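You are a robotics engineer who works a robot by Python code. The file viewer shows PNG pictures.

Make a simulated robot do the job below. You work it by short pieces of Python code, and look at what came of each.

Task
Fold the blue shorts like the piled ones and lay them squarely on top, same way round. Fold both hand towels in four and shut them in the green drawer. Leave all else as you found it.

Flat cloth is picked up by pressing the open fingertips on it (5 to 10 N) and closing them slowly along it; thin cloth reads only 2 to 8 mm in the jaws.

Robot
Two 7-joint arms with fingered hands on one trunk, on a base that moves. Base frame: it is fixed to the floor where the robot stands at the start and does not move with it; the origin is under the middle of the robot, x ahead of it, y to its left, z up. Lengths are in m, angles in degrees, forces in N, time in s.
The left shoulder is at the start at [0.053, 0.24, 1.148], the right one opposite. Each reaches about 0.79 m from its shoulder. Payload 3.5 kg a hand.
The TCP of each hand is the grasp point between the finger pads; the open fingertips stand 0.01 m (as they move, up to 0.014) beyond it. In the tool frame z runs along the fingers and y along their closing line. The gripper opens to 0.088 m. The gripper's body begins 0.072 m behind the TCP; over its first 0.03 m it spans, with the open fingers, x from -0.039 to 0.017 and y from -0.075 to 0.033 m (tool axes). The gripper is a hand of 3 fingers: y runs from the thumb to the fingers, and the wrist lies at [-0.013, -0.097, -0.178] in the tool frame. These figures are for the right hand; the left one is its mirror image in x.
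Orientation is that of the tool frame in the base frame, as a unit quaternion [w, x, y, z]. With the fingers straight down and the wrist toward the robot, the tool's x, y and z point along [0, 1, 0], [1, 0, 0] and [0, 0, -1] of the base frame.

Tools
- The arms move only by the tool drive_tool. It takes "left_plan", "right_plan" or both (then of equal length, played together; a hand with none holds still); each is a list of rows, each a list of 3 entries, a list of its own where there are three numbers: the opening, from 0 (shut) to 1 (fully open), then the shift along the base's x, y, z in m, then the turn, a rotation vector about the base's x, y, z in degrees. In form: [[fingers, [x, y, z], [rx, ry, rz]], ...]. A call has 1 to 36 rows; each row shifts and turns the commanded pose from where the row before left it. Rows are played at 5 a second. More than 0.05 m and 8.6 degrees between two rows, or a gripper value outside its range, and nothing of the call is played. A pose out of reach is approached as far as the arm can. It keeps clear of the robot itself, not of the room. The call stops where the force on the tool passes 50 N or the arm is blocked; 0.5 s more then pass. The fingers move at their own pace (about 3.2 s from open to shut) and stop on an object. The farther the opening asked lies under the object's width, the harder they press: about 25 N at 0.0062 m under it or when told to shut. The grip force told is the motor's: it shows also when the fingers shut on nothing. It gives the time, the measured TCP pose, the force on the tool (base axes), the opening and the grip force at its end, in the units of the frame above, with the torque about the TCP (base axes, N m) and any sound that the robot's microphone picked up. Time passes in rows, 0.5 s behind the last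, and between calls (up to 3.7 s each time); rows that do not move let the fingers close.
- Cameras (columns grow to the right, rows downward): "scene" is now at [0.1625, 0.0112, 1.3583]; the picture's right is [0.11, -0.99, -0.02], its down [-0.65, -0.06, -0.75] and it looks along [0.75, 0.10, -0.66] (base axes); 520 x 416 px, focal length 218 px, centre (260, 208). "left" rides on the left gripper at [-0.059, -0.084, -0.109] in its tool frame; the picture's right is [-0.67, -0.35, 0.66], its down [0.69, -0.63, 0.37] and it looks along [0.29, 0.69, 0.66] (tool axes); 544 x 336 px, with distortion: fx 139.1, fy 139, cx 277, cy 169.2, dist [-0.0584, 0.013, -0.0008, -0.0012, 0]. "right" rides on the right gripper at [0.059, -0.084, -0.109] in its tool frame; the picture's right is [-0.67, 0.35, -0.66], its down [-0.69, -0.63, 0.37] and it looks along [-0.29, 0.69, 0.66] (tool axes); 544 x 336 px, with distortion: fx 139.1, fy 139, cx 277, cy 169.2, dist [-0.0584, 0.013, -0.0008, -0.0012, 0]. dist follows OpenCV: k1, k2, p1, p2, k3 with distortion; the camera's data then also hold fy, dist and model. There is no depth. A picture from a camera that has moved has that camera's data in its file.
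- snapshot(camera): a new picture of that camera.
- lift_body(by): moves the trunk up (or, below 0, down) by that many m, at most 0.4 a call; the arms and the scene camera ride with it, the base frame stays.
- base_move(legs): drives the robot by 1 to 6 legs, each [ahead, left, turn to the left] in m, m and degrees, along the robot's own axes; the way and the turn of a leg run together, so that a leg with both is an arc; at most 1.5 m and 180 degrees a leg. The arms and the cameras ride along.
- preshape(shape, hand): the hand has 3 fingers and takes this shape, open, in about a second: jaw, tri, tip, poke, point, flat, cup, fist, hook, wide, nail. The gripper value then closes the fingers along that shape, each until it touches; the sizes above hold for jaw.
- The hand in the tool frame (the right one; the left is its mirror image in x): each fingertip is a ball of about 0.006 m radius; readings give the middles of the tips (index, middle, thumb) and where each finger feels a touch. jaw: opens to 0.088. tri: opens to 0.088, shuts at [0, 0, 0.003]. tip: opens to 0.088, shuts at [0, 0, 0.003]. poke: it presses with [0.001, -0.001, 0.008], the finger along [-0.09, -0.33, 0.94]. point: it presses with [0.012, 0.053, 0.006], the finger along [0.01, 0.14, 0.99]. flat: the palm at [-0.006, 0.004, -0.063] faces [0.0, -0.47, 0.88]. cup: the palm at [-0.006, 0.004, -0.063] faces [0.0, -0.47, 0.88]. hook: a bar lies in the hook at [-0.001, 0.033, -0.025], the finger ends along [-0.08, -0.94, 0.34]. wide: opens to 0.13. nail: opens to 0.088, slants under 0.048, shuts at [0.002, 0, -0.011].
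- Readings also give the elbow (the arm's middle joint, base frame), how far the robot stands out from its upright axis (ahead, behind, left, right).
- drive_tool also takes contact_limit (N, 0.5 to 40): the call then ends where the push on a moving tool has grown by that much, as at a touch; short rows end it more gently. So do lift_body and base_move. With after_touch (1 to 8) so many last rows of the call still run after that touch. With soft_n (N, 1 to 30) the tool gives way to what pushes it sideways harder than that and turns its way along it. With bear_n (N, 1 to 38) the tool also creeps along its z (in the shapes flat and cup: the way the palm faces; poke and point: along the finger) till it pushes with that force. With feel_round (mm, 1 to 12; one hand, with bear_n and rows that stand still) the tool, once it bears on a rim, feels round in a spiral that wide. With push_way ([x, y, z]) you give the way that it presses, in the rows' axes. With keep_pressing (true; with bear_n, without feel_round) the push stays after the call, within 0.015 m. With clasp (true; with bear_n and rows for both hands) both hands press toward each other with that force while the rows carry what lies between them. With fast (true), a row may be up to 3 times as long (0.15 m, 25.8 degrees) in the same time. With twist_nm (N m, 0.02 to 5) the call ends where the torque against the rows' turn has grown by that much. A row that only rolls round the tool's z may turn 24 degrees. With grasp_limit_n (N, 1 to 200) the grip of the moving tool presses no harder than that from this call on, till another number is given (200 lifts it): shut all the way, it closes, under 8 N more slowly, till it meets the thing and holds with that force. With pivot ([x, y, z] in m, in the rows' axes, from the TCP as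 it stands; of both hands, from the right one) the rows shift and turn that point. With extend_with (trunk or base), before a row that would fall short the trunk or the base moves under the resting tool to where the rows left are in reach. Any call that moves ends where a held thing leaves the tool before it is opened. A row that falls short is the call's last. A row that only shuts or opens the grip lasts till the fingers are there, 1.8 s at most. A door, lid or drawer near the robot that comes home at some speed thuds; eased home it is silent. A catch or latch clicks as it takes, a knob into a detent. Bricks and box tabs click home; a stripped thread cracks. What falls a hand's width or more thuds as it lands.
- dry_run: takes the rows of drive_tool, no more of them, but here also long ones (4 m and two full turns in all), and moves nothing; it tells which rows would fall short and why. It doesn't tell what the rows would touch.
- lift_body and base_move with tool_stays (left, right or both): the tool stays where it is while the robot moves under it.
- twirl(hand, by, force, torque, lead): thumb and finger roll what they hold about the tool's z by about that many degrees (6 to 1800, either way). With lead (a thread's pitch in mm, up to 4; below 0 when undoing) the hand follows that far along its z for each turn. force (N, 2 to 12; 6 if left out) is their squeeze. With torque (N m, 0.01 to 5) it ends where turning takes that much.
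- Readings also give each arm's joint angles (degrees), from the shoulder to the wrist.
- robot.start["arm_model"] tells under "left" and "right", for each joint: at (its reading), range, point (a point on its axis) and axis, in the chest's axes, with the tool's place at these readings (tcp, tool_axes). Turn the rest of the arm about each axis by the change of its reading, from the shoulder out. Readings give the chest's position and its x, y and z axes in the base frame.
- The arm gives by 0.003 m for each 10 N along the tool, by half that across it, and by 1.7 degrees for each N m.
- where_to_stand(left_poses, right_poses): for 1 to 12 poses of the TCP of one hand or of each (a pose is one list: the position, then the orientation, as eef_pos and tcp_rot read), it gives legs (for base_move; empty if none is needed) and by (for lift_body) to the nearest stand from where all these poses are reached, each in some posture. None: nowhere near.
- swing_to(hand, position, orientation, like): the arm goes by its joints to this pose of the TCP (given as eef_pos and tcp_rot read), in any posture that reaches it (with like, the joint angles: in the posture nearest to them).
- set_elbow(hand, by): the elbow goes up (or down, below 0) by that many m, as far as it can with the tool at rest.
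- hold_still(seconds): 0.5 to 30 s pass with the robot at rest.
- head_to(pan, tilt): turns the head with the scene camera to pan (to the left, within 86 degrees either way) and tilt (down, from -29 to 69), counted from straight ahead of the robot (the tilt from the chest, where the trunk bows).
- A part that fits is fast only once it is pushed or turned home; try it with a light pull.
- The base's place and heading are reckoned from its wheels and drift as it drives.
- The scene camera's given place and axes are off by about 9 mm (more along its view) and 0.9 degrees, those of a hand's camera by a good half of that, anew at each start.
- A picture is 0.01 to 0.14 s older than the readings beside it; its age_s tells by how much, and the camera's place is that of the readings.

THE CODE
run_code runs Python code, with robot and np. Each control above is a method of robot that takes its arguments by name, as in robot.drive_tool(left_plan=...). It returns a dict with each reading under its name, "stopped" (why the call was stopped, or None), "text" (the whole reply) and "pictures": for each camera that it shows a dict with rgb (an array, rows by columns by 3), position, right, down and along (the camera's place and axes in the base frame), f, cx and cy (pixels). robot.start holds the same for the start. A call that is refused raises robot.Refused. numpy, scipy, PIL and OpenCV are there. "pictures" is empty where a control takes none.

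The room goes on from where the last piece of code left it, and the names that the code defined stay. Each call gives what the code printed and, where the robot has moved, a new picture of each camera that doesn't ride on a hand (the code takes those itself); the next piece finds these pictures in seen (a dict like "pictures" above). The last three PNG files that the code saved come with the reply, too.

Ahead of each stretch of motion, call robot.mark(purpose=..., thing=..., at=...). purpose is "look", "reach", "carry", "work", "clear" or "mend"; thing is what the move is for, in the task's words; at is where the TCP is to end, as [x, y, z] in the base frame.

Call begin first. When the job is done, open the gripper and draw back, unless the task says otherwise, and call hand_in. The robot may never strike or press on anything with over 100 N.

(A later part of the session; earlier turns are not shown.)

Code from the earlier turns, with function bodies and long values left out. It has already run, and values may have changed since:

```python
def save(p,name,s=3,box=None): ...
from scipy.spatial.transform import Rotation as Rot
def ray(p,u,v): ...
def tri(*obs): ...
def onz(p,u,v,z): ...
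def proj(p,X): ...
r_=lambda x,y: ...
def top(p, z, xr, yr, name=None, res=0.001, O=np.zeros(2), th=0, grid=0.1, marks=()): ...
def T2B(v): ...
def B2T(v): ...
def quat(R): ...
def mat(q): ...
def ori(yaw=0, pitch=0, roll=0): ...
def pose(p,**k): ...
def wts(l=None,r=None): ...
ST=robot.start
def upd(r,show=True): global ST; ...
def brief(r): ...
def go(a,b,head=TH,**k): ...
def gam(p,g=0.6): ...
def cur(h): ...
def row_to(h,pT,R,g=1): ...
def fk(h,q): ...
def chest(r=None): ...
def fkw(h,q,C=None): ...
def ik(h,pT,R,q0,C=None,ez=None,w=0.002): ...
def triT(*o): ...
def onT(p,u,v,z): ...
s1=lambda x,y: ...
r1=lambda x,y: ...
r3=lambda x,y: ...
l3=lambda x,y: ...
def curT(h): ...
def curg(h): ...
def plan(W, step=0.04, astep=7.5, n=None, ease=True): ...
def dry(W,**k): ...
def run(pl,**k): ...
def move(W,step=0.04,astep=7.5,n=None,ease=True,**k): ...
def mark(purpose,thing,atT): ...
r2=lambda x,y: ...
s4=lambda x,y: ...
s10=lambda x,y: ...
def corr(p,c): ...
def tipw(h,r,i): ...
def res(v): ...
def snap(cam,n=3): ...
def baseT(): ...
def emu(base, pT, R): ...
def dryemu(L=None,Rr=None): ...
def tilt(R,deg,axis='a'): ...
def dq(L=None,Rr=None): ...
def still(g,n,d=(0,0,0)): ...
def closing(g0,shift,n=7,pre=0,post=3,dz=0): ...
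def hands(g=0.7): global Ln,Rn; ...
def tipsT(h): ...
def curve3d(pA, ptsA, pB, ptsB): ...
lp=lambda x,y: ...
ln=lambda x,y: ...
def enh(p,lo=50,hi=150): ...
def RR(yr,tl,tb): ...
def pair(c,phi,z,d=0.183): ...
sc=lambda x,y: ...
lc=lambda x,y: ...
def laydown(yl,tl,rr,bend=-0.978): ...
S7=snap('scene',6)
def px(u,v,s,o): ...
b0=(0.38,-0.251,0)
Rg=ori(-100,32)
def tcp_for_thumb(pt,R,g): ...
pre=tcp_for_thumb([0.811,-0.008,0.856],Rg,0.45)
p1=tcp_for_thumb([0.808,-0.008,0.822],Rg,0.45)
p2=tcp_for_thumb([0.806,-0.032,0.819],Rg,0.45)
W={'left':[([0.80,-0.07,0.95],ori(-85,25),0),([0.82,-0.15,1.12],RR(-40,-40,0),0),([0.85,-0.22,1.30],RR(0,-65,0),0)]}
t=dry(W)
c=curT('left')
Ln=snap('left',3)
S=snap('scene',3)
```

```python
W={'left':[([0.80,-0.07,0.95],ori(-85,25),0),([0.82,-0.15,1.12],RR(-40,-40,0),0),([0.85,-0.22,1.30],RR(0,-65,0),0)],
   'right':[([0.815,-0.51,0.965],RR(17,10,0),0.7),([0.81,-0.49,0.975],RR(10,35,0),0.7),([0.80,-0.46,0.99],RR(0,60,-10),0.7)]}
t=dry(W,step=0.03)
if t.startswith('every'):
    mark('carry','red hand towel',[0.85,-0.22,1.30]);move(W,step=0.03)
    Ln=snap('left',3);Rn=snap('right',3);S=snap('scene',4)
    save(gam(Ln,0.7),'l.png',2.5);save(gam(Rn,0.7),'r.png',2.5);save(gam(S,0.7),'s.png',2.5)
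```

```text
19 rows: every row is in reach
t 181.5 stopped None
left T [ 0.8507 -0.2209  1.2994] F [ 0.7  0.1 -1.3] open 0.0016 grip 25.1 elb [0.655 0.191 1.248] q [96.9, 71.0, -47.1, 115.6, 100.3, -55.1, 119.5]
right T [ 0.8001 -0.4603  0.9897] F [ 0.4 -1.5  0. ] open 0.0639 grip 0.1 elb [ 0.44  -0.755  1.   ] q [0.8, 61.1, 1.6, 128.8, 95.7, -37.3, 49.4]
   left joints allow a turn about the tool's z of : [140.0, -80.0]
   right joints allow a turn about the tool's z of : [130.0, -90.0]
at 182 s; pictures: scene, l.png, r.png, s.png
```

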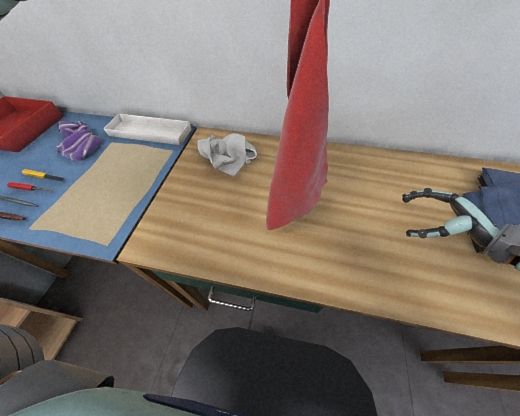

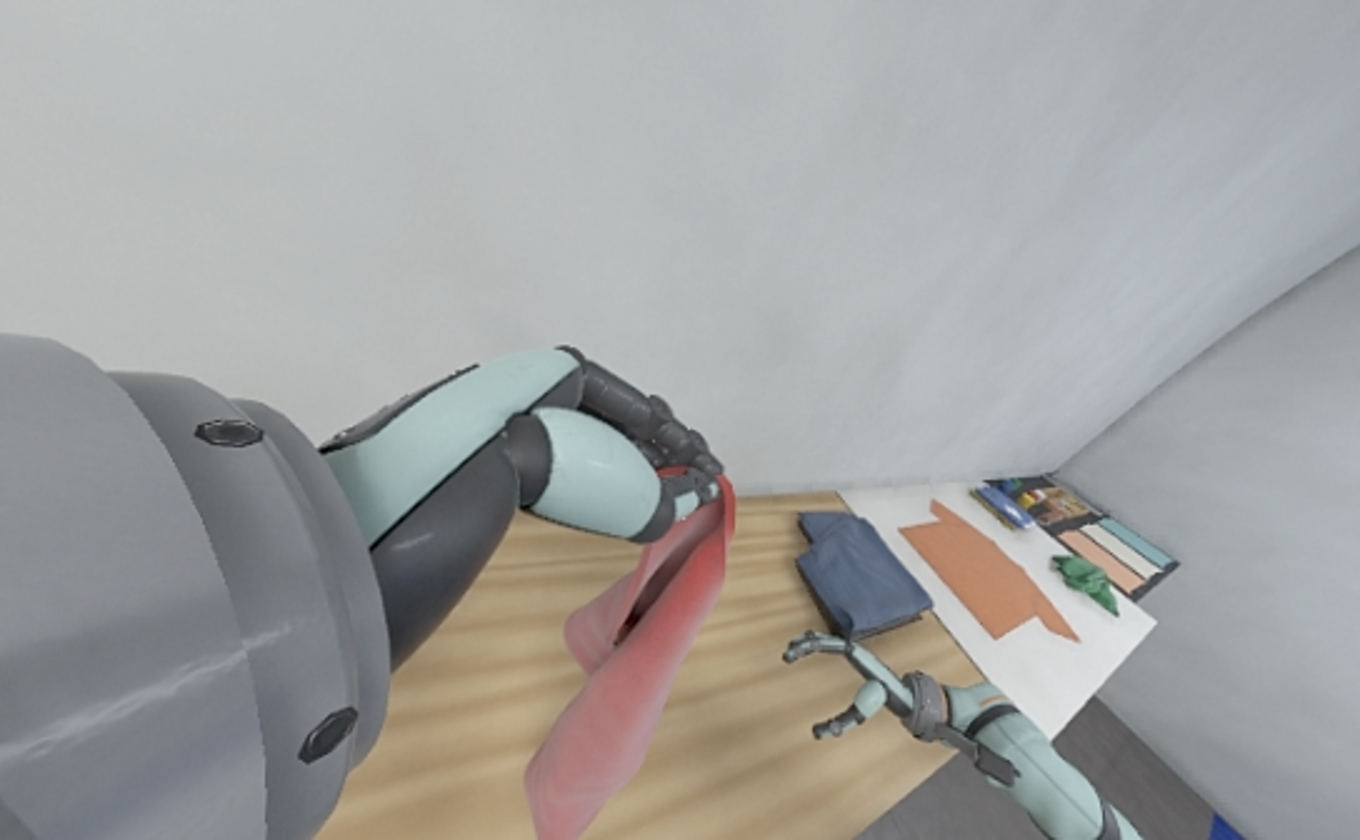

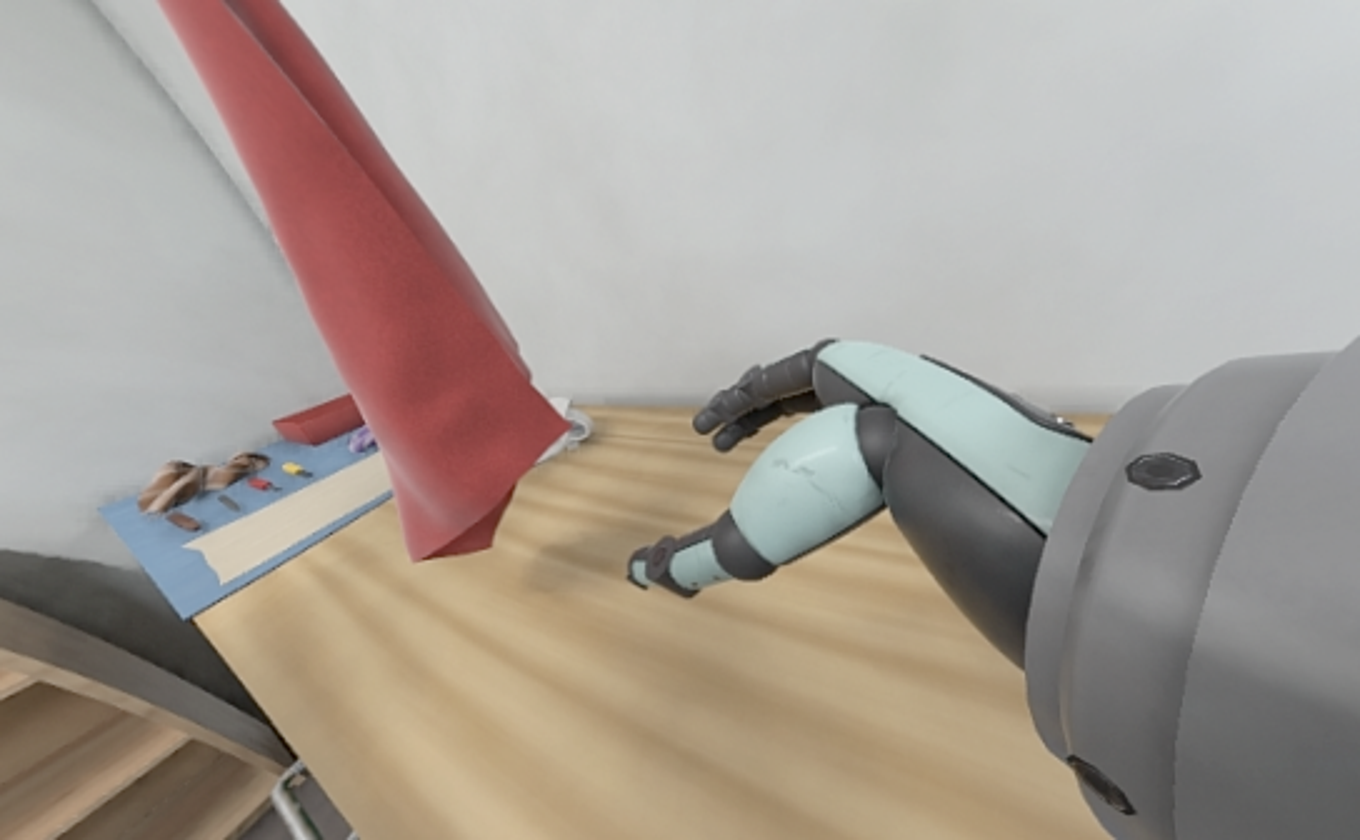

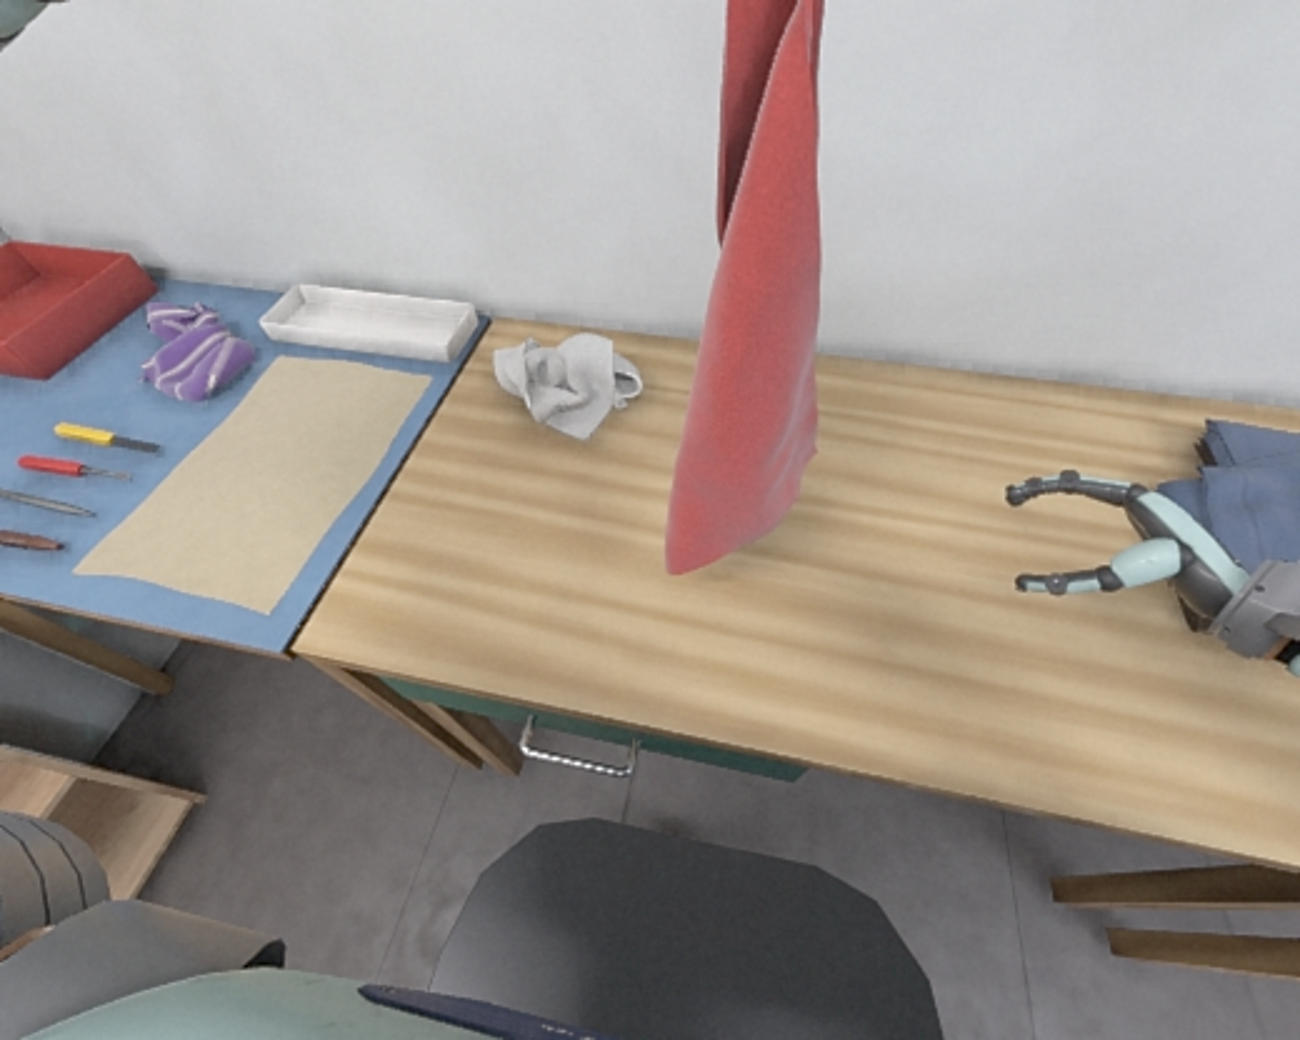

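```python
Ln=snap('left',5);Rn=snap('right',5);S=snap('scene',5)
save(gam(Ln,0.7),'l.png',7,(190,170,320,336));save(gam(Rn,0.7),'r.png',7,(110,70,260,240));save(gam(S,0.7),'s.png',7,(250,80,350,240))
```

```text
at 184 s; pictures: l.png, r.png, s.png
```

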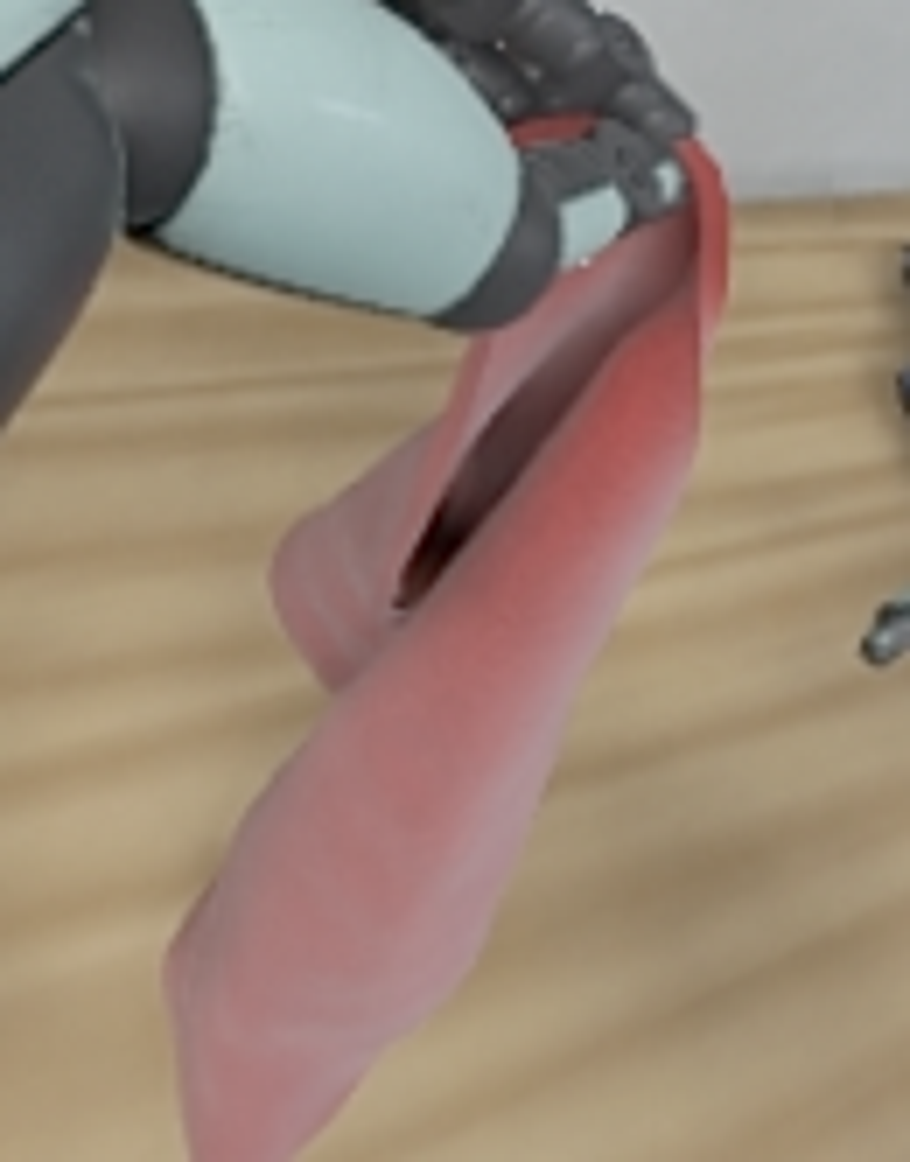

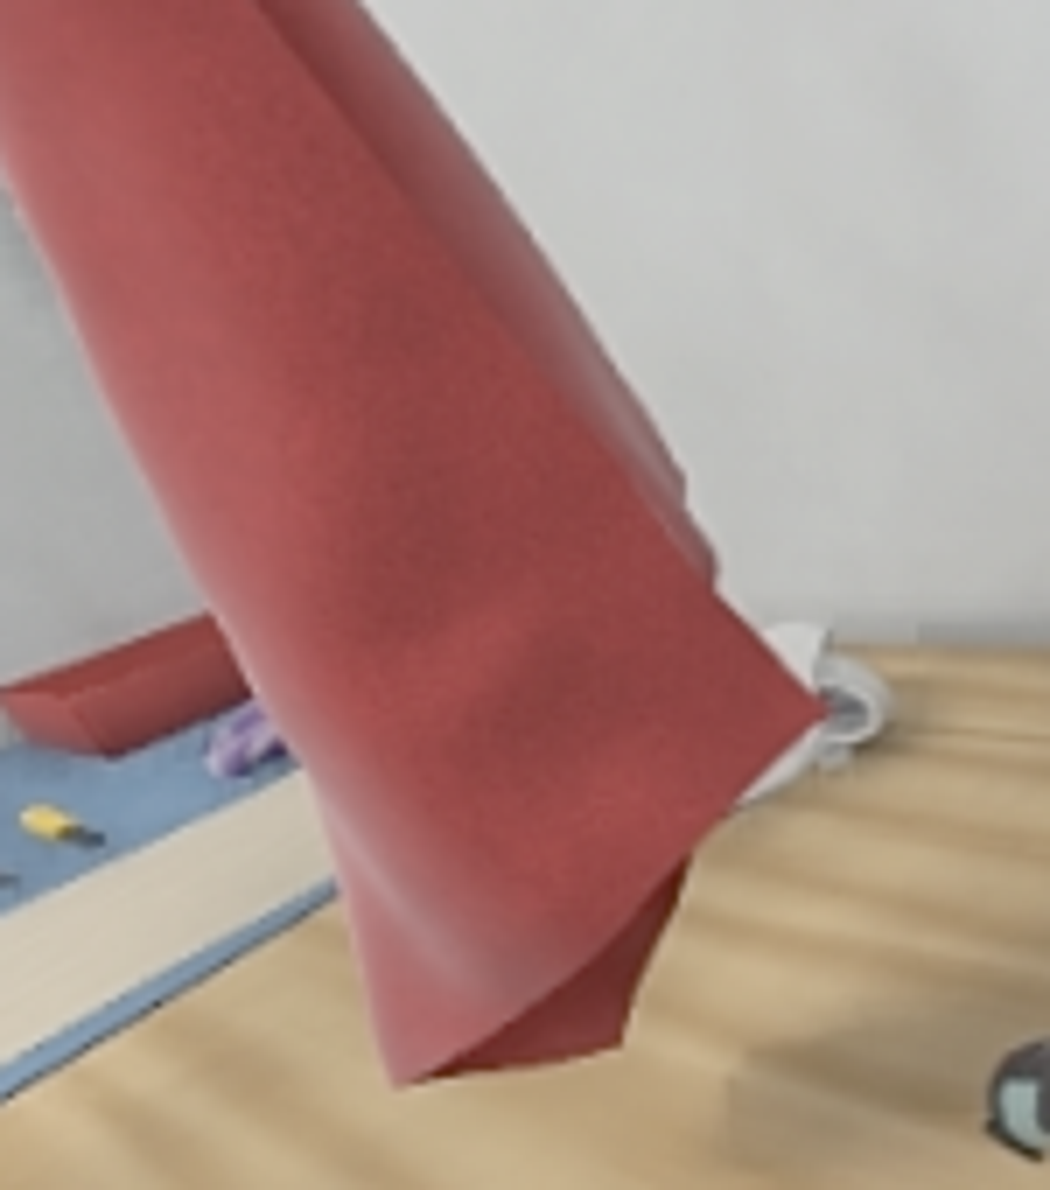

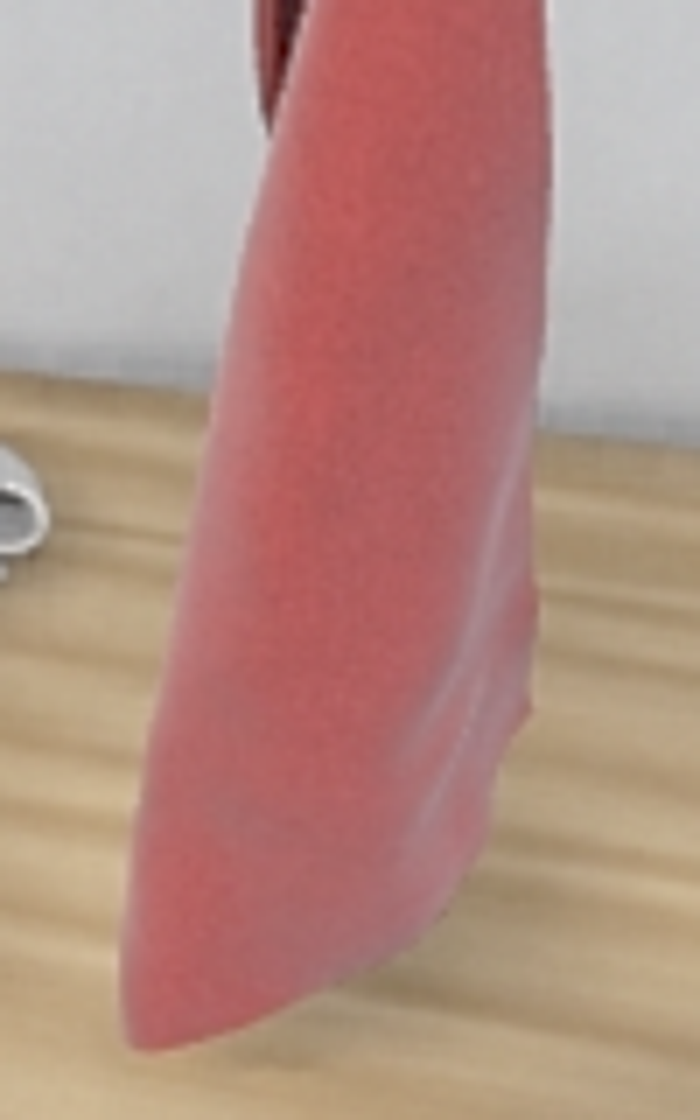

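```python
r_=lambda u,v:(Rn,*px(u,v,7,(110,70)));s_=lambda u,v:(S,*px(u,v,7,(250,80)));l_=lambda u,v:(Ln,*px(u,v,7,(190,170)))
print('corner',triT(r_(832,714),s_(528,712)))
print('fold bottom',triT(r_(397,1087),s_(145,1052)))
print('hem',triT(r_(560,975),s_(420,930)),triT(r_(680,860),s_(490,830)),triT(r_(740,805),s_(497,760)))
print('edge',triT(r_(715,590),s_(538,600)),triT(r_(620,475),s_(532,470)))
print('low', onT(*r_(620,1048),0.82),onT(*r_(620,1048),0.85))
print(B2T(Rn['position']))
```

```text
corner (array([ 0.8875, -0.3082,  0.9589]), [0.0017, 0.0017])
fold bottom (array([ 0.7768, -0.1975,  0.8907]), [0.002, 0.002])
hem (array([ 0.8032, -0.2799,  0.9359]), [0.0035, 0.0035]) (array([ 0.8356, -0.2976,  0.9499]), [0.0036, 0.0036]) (array([ 0.86  , -0.2978,  0.953 ]), [0.0057, 0.0057])
edge (array([ 0.879 , -0.2985,  1.0083]), [0.0039, 0.0039]) (array([ 0.8804, -0.2853,  1.0472]), [0.0099, 0.0099])
low [ 0.8514 -0.1594  0.82  ] [ 0.8342 -0.202   0.85  ]
[ 0.70564762 -0.52084814  1.07440197]
at 184 s; pictures: none, as the robot has not moved
```

```python
def RY(yaw,tl,pitch=0): return Rot.from_euler('z',yaw,degrees=True).as_matrix()@tilt(ori(0,pitch),tl)
for yaw in (40,50,60):
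    for tl in (85,100):
        print(yaw,tl,dq(None,[(b0,[0.91,-0.34,0.975],RY(yaw,tl)),(b0,[0.865,-0.30,0.975],RY(yaw,tl))]))
Rc=RY(50,95)
W={'right':[([0.87,-0.40,0.98],RY(28,80),0.65),([0.897,-0.333,0.972],Rc,0.6)]}
t=dry(W,step=0.03)
for nm,P in (('pre',[0.897,-0.333,0.972]),('fin',[0.865,-0.30,0.975])):
    q,e,ea,pts=ik('right',P,Rc,np.array(ST['right_joint angles']));print(q.round(0),e,pts.round(3))
```

```text
40 85 ok
40 100 ok
50 85 ok
50 100 ok
60 85 ok
60 100 r r1 he shoulder) 0.009
10 rows: every row is in reach
[  55.   20.  -10.   44.  159. -118.   42.] 4.175723154461314e-05 [[ 0.428 -0.424  1.148]
 [ 0.445 -0.489  1.153]
 [ 0.511 -0.508  1.095]
 [ 0.685 -0.542  0.977]
 [ 0.776 -0.544  0.949]
 [ 0.969 -0.52   0.944]
 [ 0.957 -0.467  0.948]]
[  47.   21.  -15.   61.  156. -105.   40.] 2.450394686298677e-05 [[ 0.428 -0.424  1.148]
 [ 0.443 -0.489  1.152]
 [ 0.501 -0.513  1.086]
 [ 0.658 -0.553  0.948]
 [ 0.751 -0.541  0.931]
 [ 0.937 -0.487  0.947]
 [ 0.925 -0.434  0.951]]
at 184 s; pictures: scene
```

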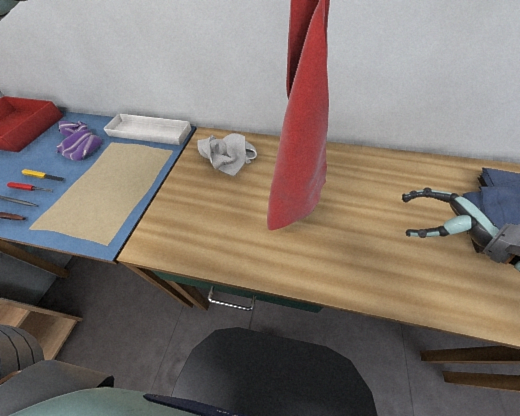

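```python
mark('reach','red hand towel',[0.865,-0.30,0.975]);move(W,step=0.03)
print(tipsT('right'))
R0=Rn
Rn=snap('right',3);S=snap('scene',3)
save(gam(Rn,0.7),'r.png',5,(120,70,380,300));save(gam(S,0.7),'s.png',6,(250,100,450,260))
```

```text
t 186.7 stopped None
left T [ 0.8496 -0.2193  1.2997] F [ 0.2 -0.3 -1.5] open 0.0016 grip 24.5 elb [0.653 0.192 1.249] q [97.0, 71.3, -46.9, 116.0, 100.4, -55.2, 119.7]
right T [ 0.8976 -0.3311  0.9721] F [-0.6  1.   0.5] open 0.0522 grip 0.0 elb [ 0.684 -0.553  0.979] q [54.3, 22.5, -16.0, 46.4, 163.4, -113.9, 39.0]
   right joints allow a turn about the tool's z of : [70.0, -30.0]
[array([ 0.91612202, -0.3048783 ,  0.97767817]), array([ 0.91566086, -0.30303866,  0.96345871]), array([ 0.87463034, -0.35556035,  0.97263142])]
at 187 s; pictures: scene, r.png, s.png
```

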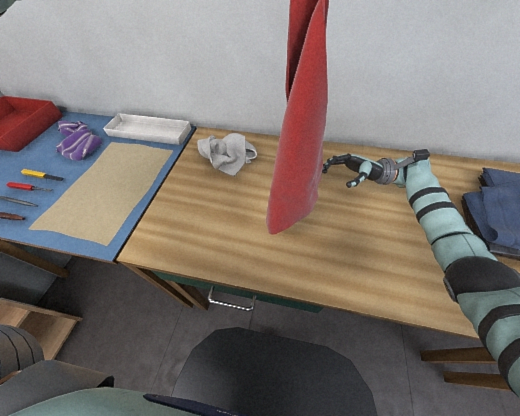

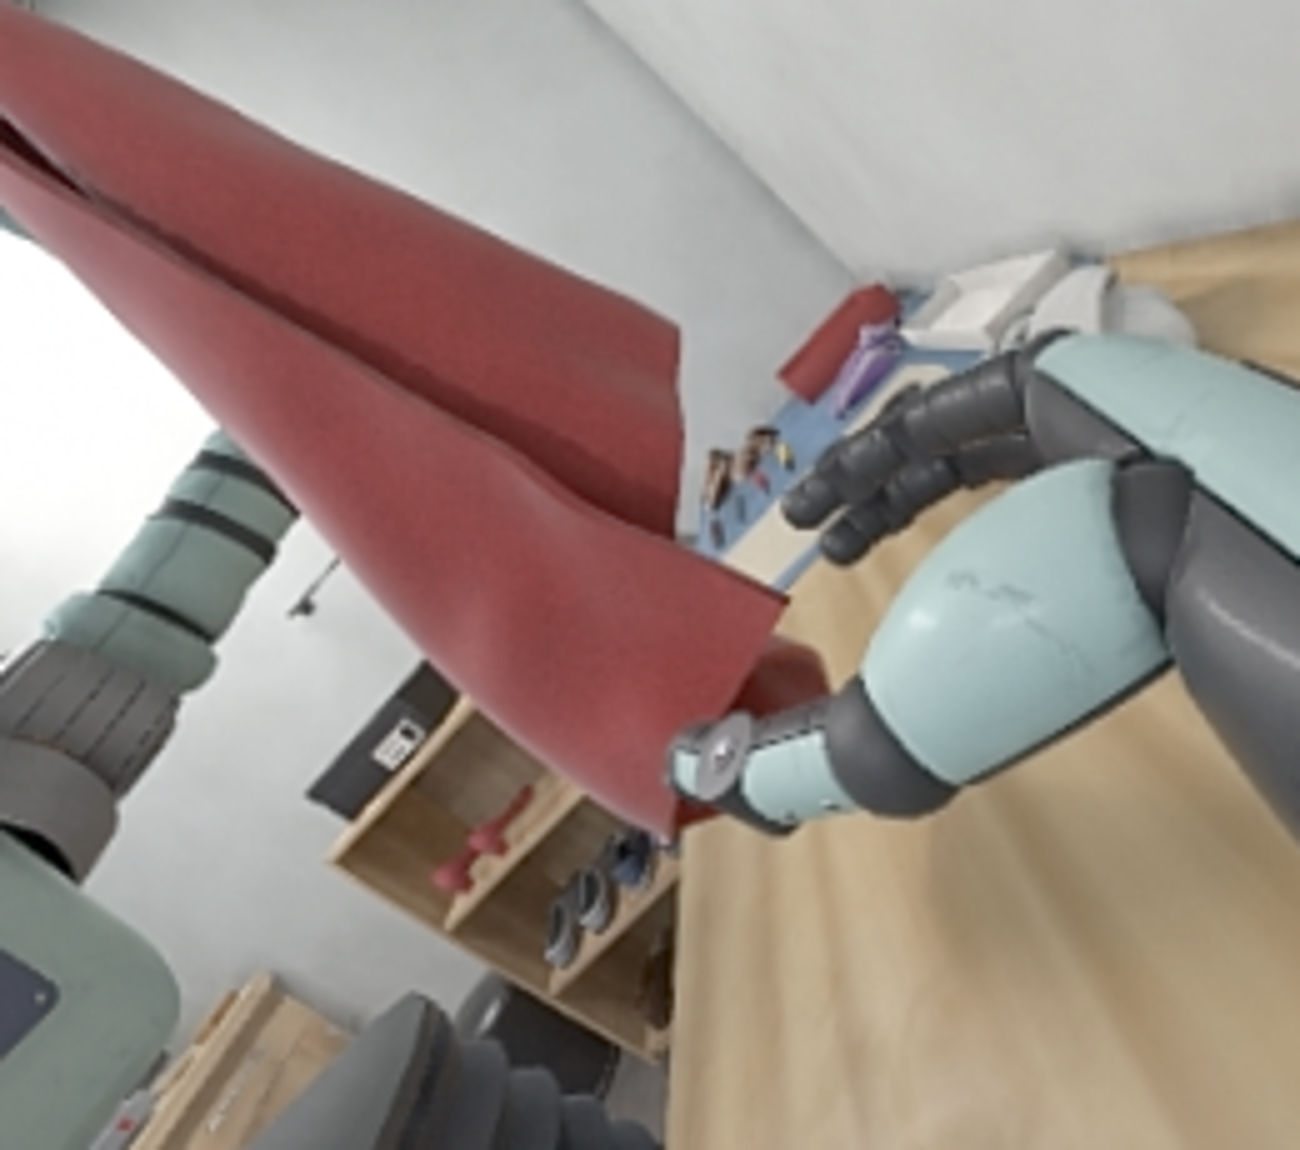

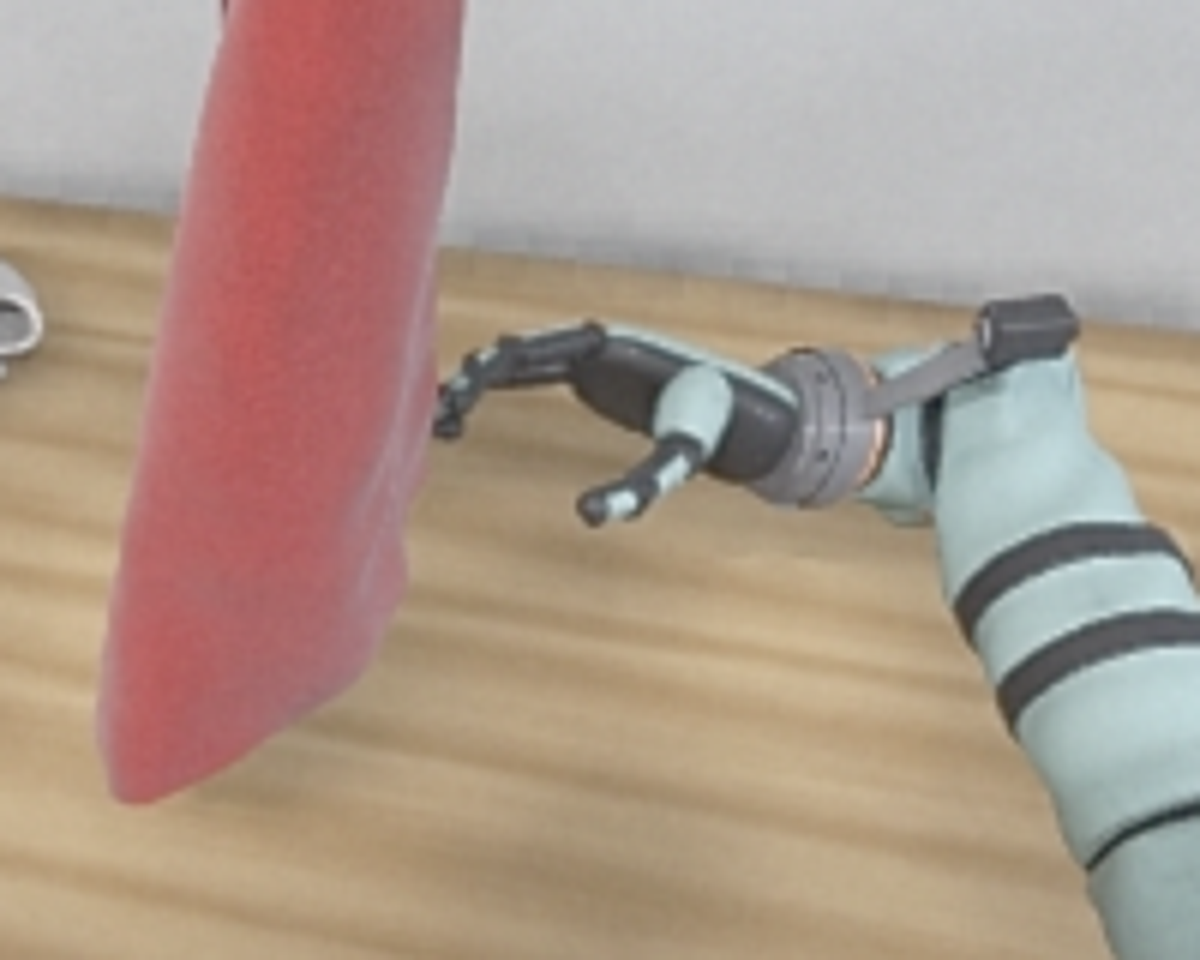

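```python
Ra=Rn
Rn=snap('right',3);S=snap('scene',3)
save(gam(Rn,0.7),'r.png',5,(120,70,380,300));save(gam(S,0.7),'s.png',6,(250,100,450,260))
print(triT((Ra,*px(787,598,5,(120,70))),(R0,*px(832,714,7,(110,70)))))
```

```text
(array([ 0.8973, -0.2978,  0.9583]), [0.0036, 0.0036])
at 190 s; pictures: r.png, s.png
```

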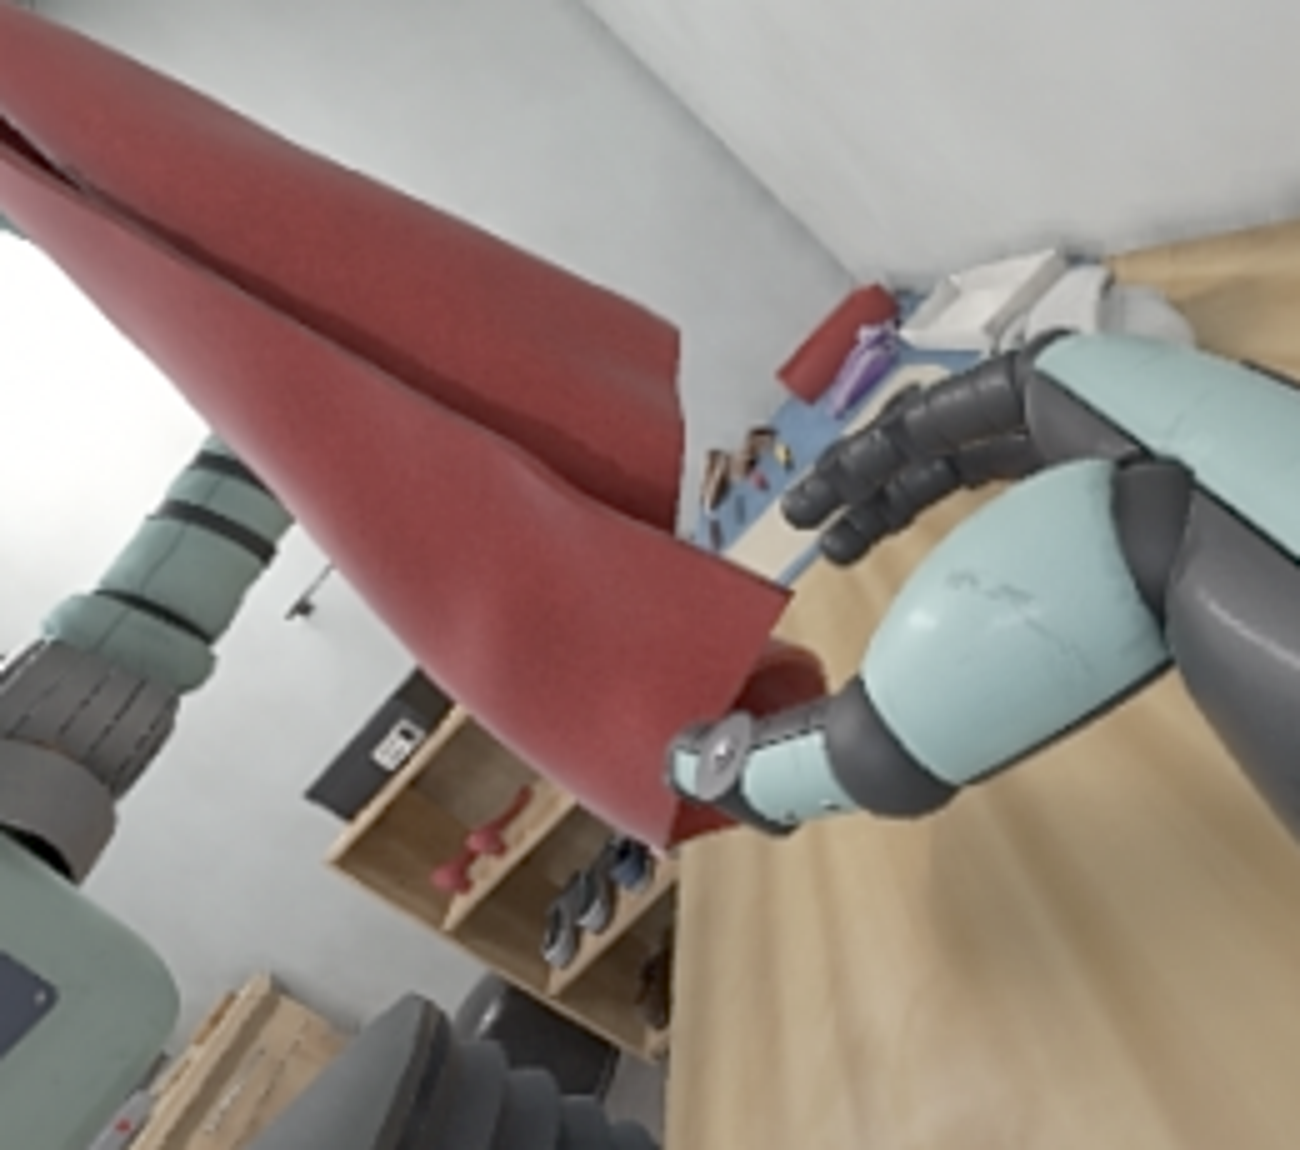

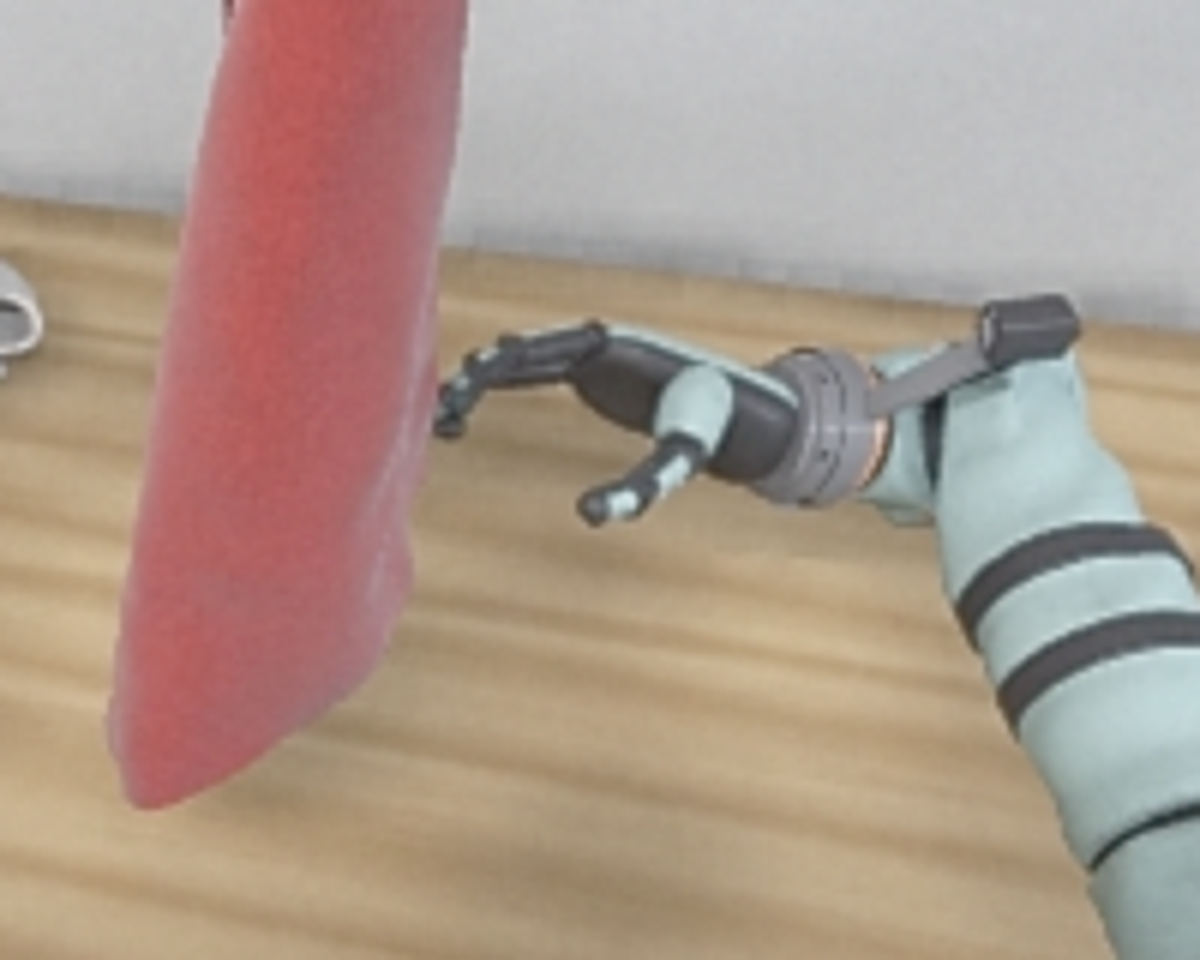

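```python
Pc=np.array([0.873,-0.293,0.975])
mark('reach','red hand towel',Pc)
pl=plan({'right':[(Pc,Rc,0.58)]},step=0.012)
pl['right_plan']+=closing(0.58,[0,0,0],n=8,post=3)
run(pl)
Rn=snap('right',2);S=snap('scene',3)
save(gam(Rn,0.7),'r.png',4,(120,70,380,300));save(gam(S,0.7),'s.png',5,(250,100,450,260))
```

```text
t 196.0 stopped None
left T [ 0.8503 -0.2189  1.2994] F [-0.2 -1.8 -0.9] open 0.0016 grip 25.2 elb [0.653 0.192 1.249] q [97.1, 71.3, -46.9, 115.9, 100.5, -55.2, 119.6]
right T [ 0.873  -0.2936  0.9746] F [1.2 1.1 0.3] open 0.0016 grip 25.0 elb [ 0.659 -0.533  0.944] q [47.8, 16.0, -8.1, 59.7, 150.5, -109.5, 44.6]
   left_mean force : [0.46, -1.79, -0.7]
   right_mean force : [0.79, 1.45, 0.32]
   right joints allow a turn about the tool's z of : [80.0, -40.0]
at 196 s; pictures: scene, r.png, s.png
```

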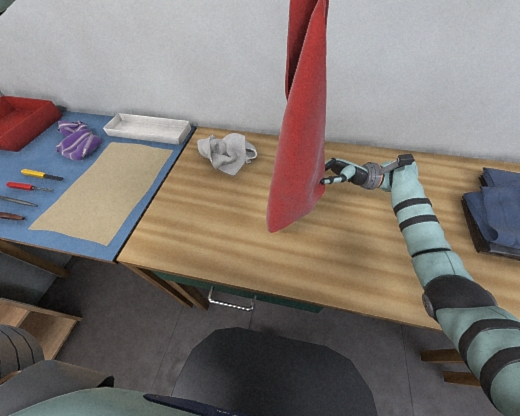

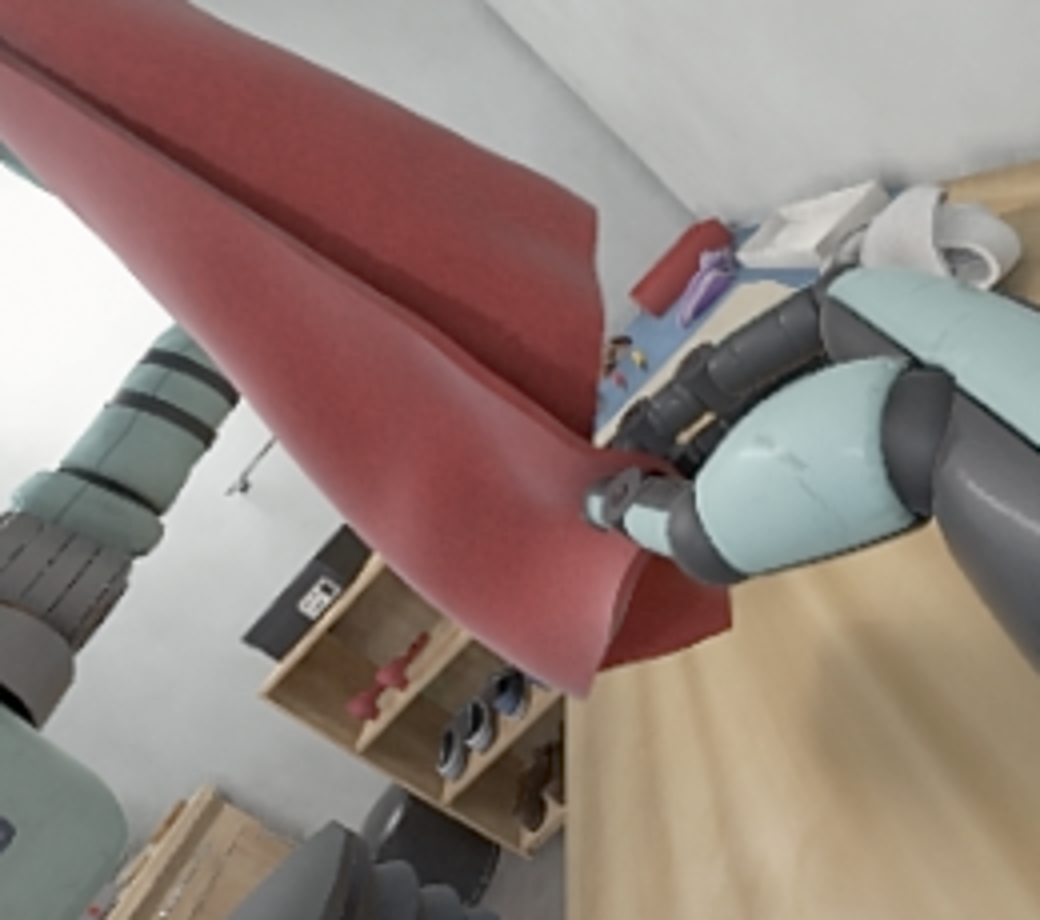

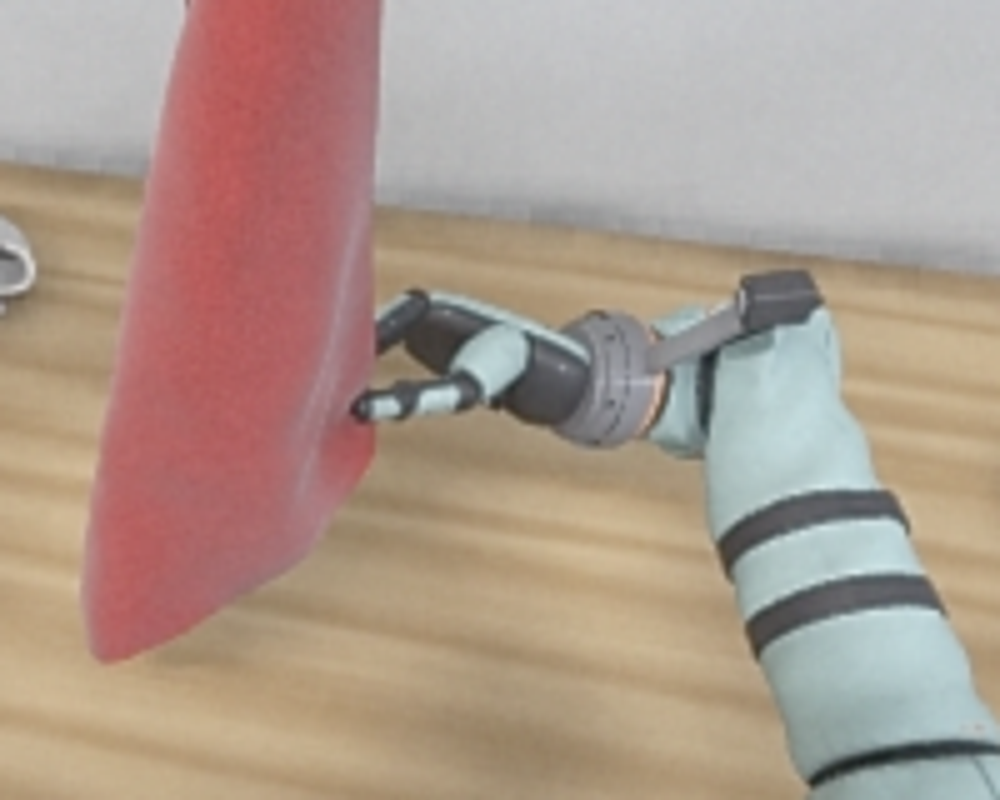

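```python
W={'left':[([0.85,-0.19,1.29],RY(0,-63),0),([0.855,-0.13,1.23],RY(0,-62),0),([0.86,-0.088,1.14],RY(0,-60,10),0)],
   'right':[([0.865,-0.37,1.03],RY(30,75),0),([0.86,-0.42,1.10],RY(12,50),0),([0.86,-0.416,1.14],RY(0,30,10),0)]}
t=dry(W,step=0.025)
if t.startswith('every'):
    mark('work','red hand towel',[0.86,-0.416,1.14]);move(W,step=0.025)
    S=snap('scene',3);save(gam(S,0.7),'s.png',2.5);hands()
```

```text
14 rows: every row is in reach
t 199.8 stopped None
left T [ 0.8598 -0.0889  1.1405] F [ 0.2 -0.3 -0.3] open 0.0016 grip 25.1 elb [0.541 0.271 1.203] q [59.8, 93.8, -41.6, 130.7, 73.3, -28.9, 112.9]
right T [ 0.8601 -0.4163  1.1397] F [-0.5 -0.2 -0.6] open 0.0 grip 25.2 elb [ 0.638 -0.714  1.096] q [56.6, 61.4, -11.6, 128.0, 96.5, -103.5, 107.1]
   left joints allow a turn about the tool's z of : [360.0, -100.0]
   right joints allow a turn about the tool's z of : [50.0, -120.0]
at 200 s; pictures: scene, s.png, h.png
```

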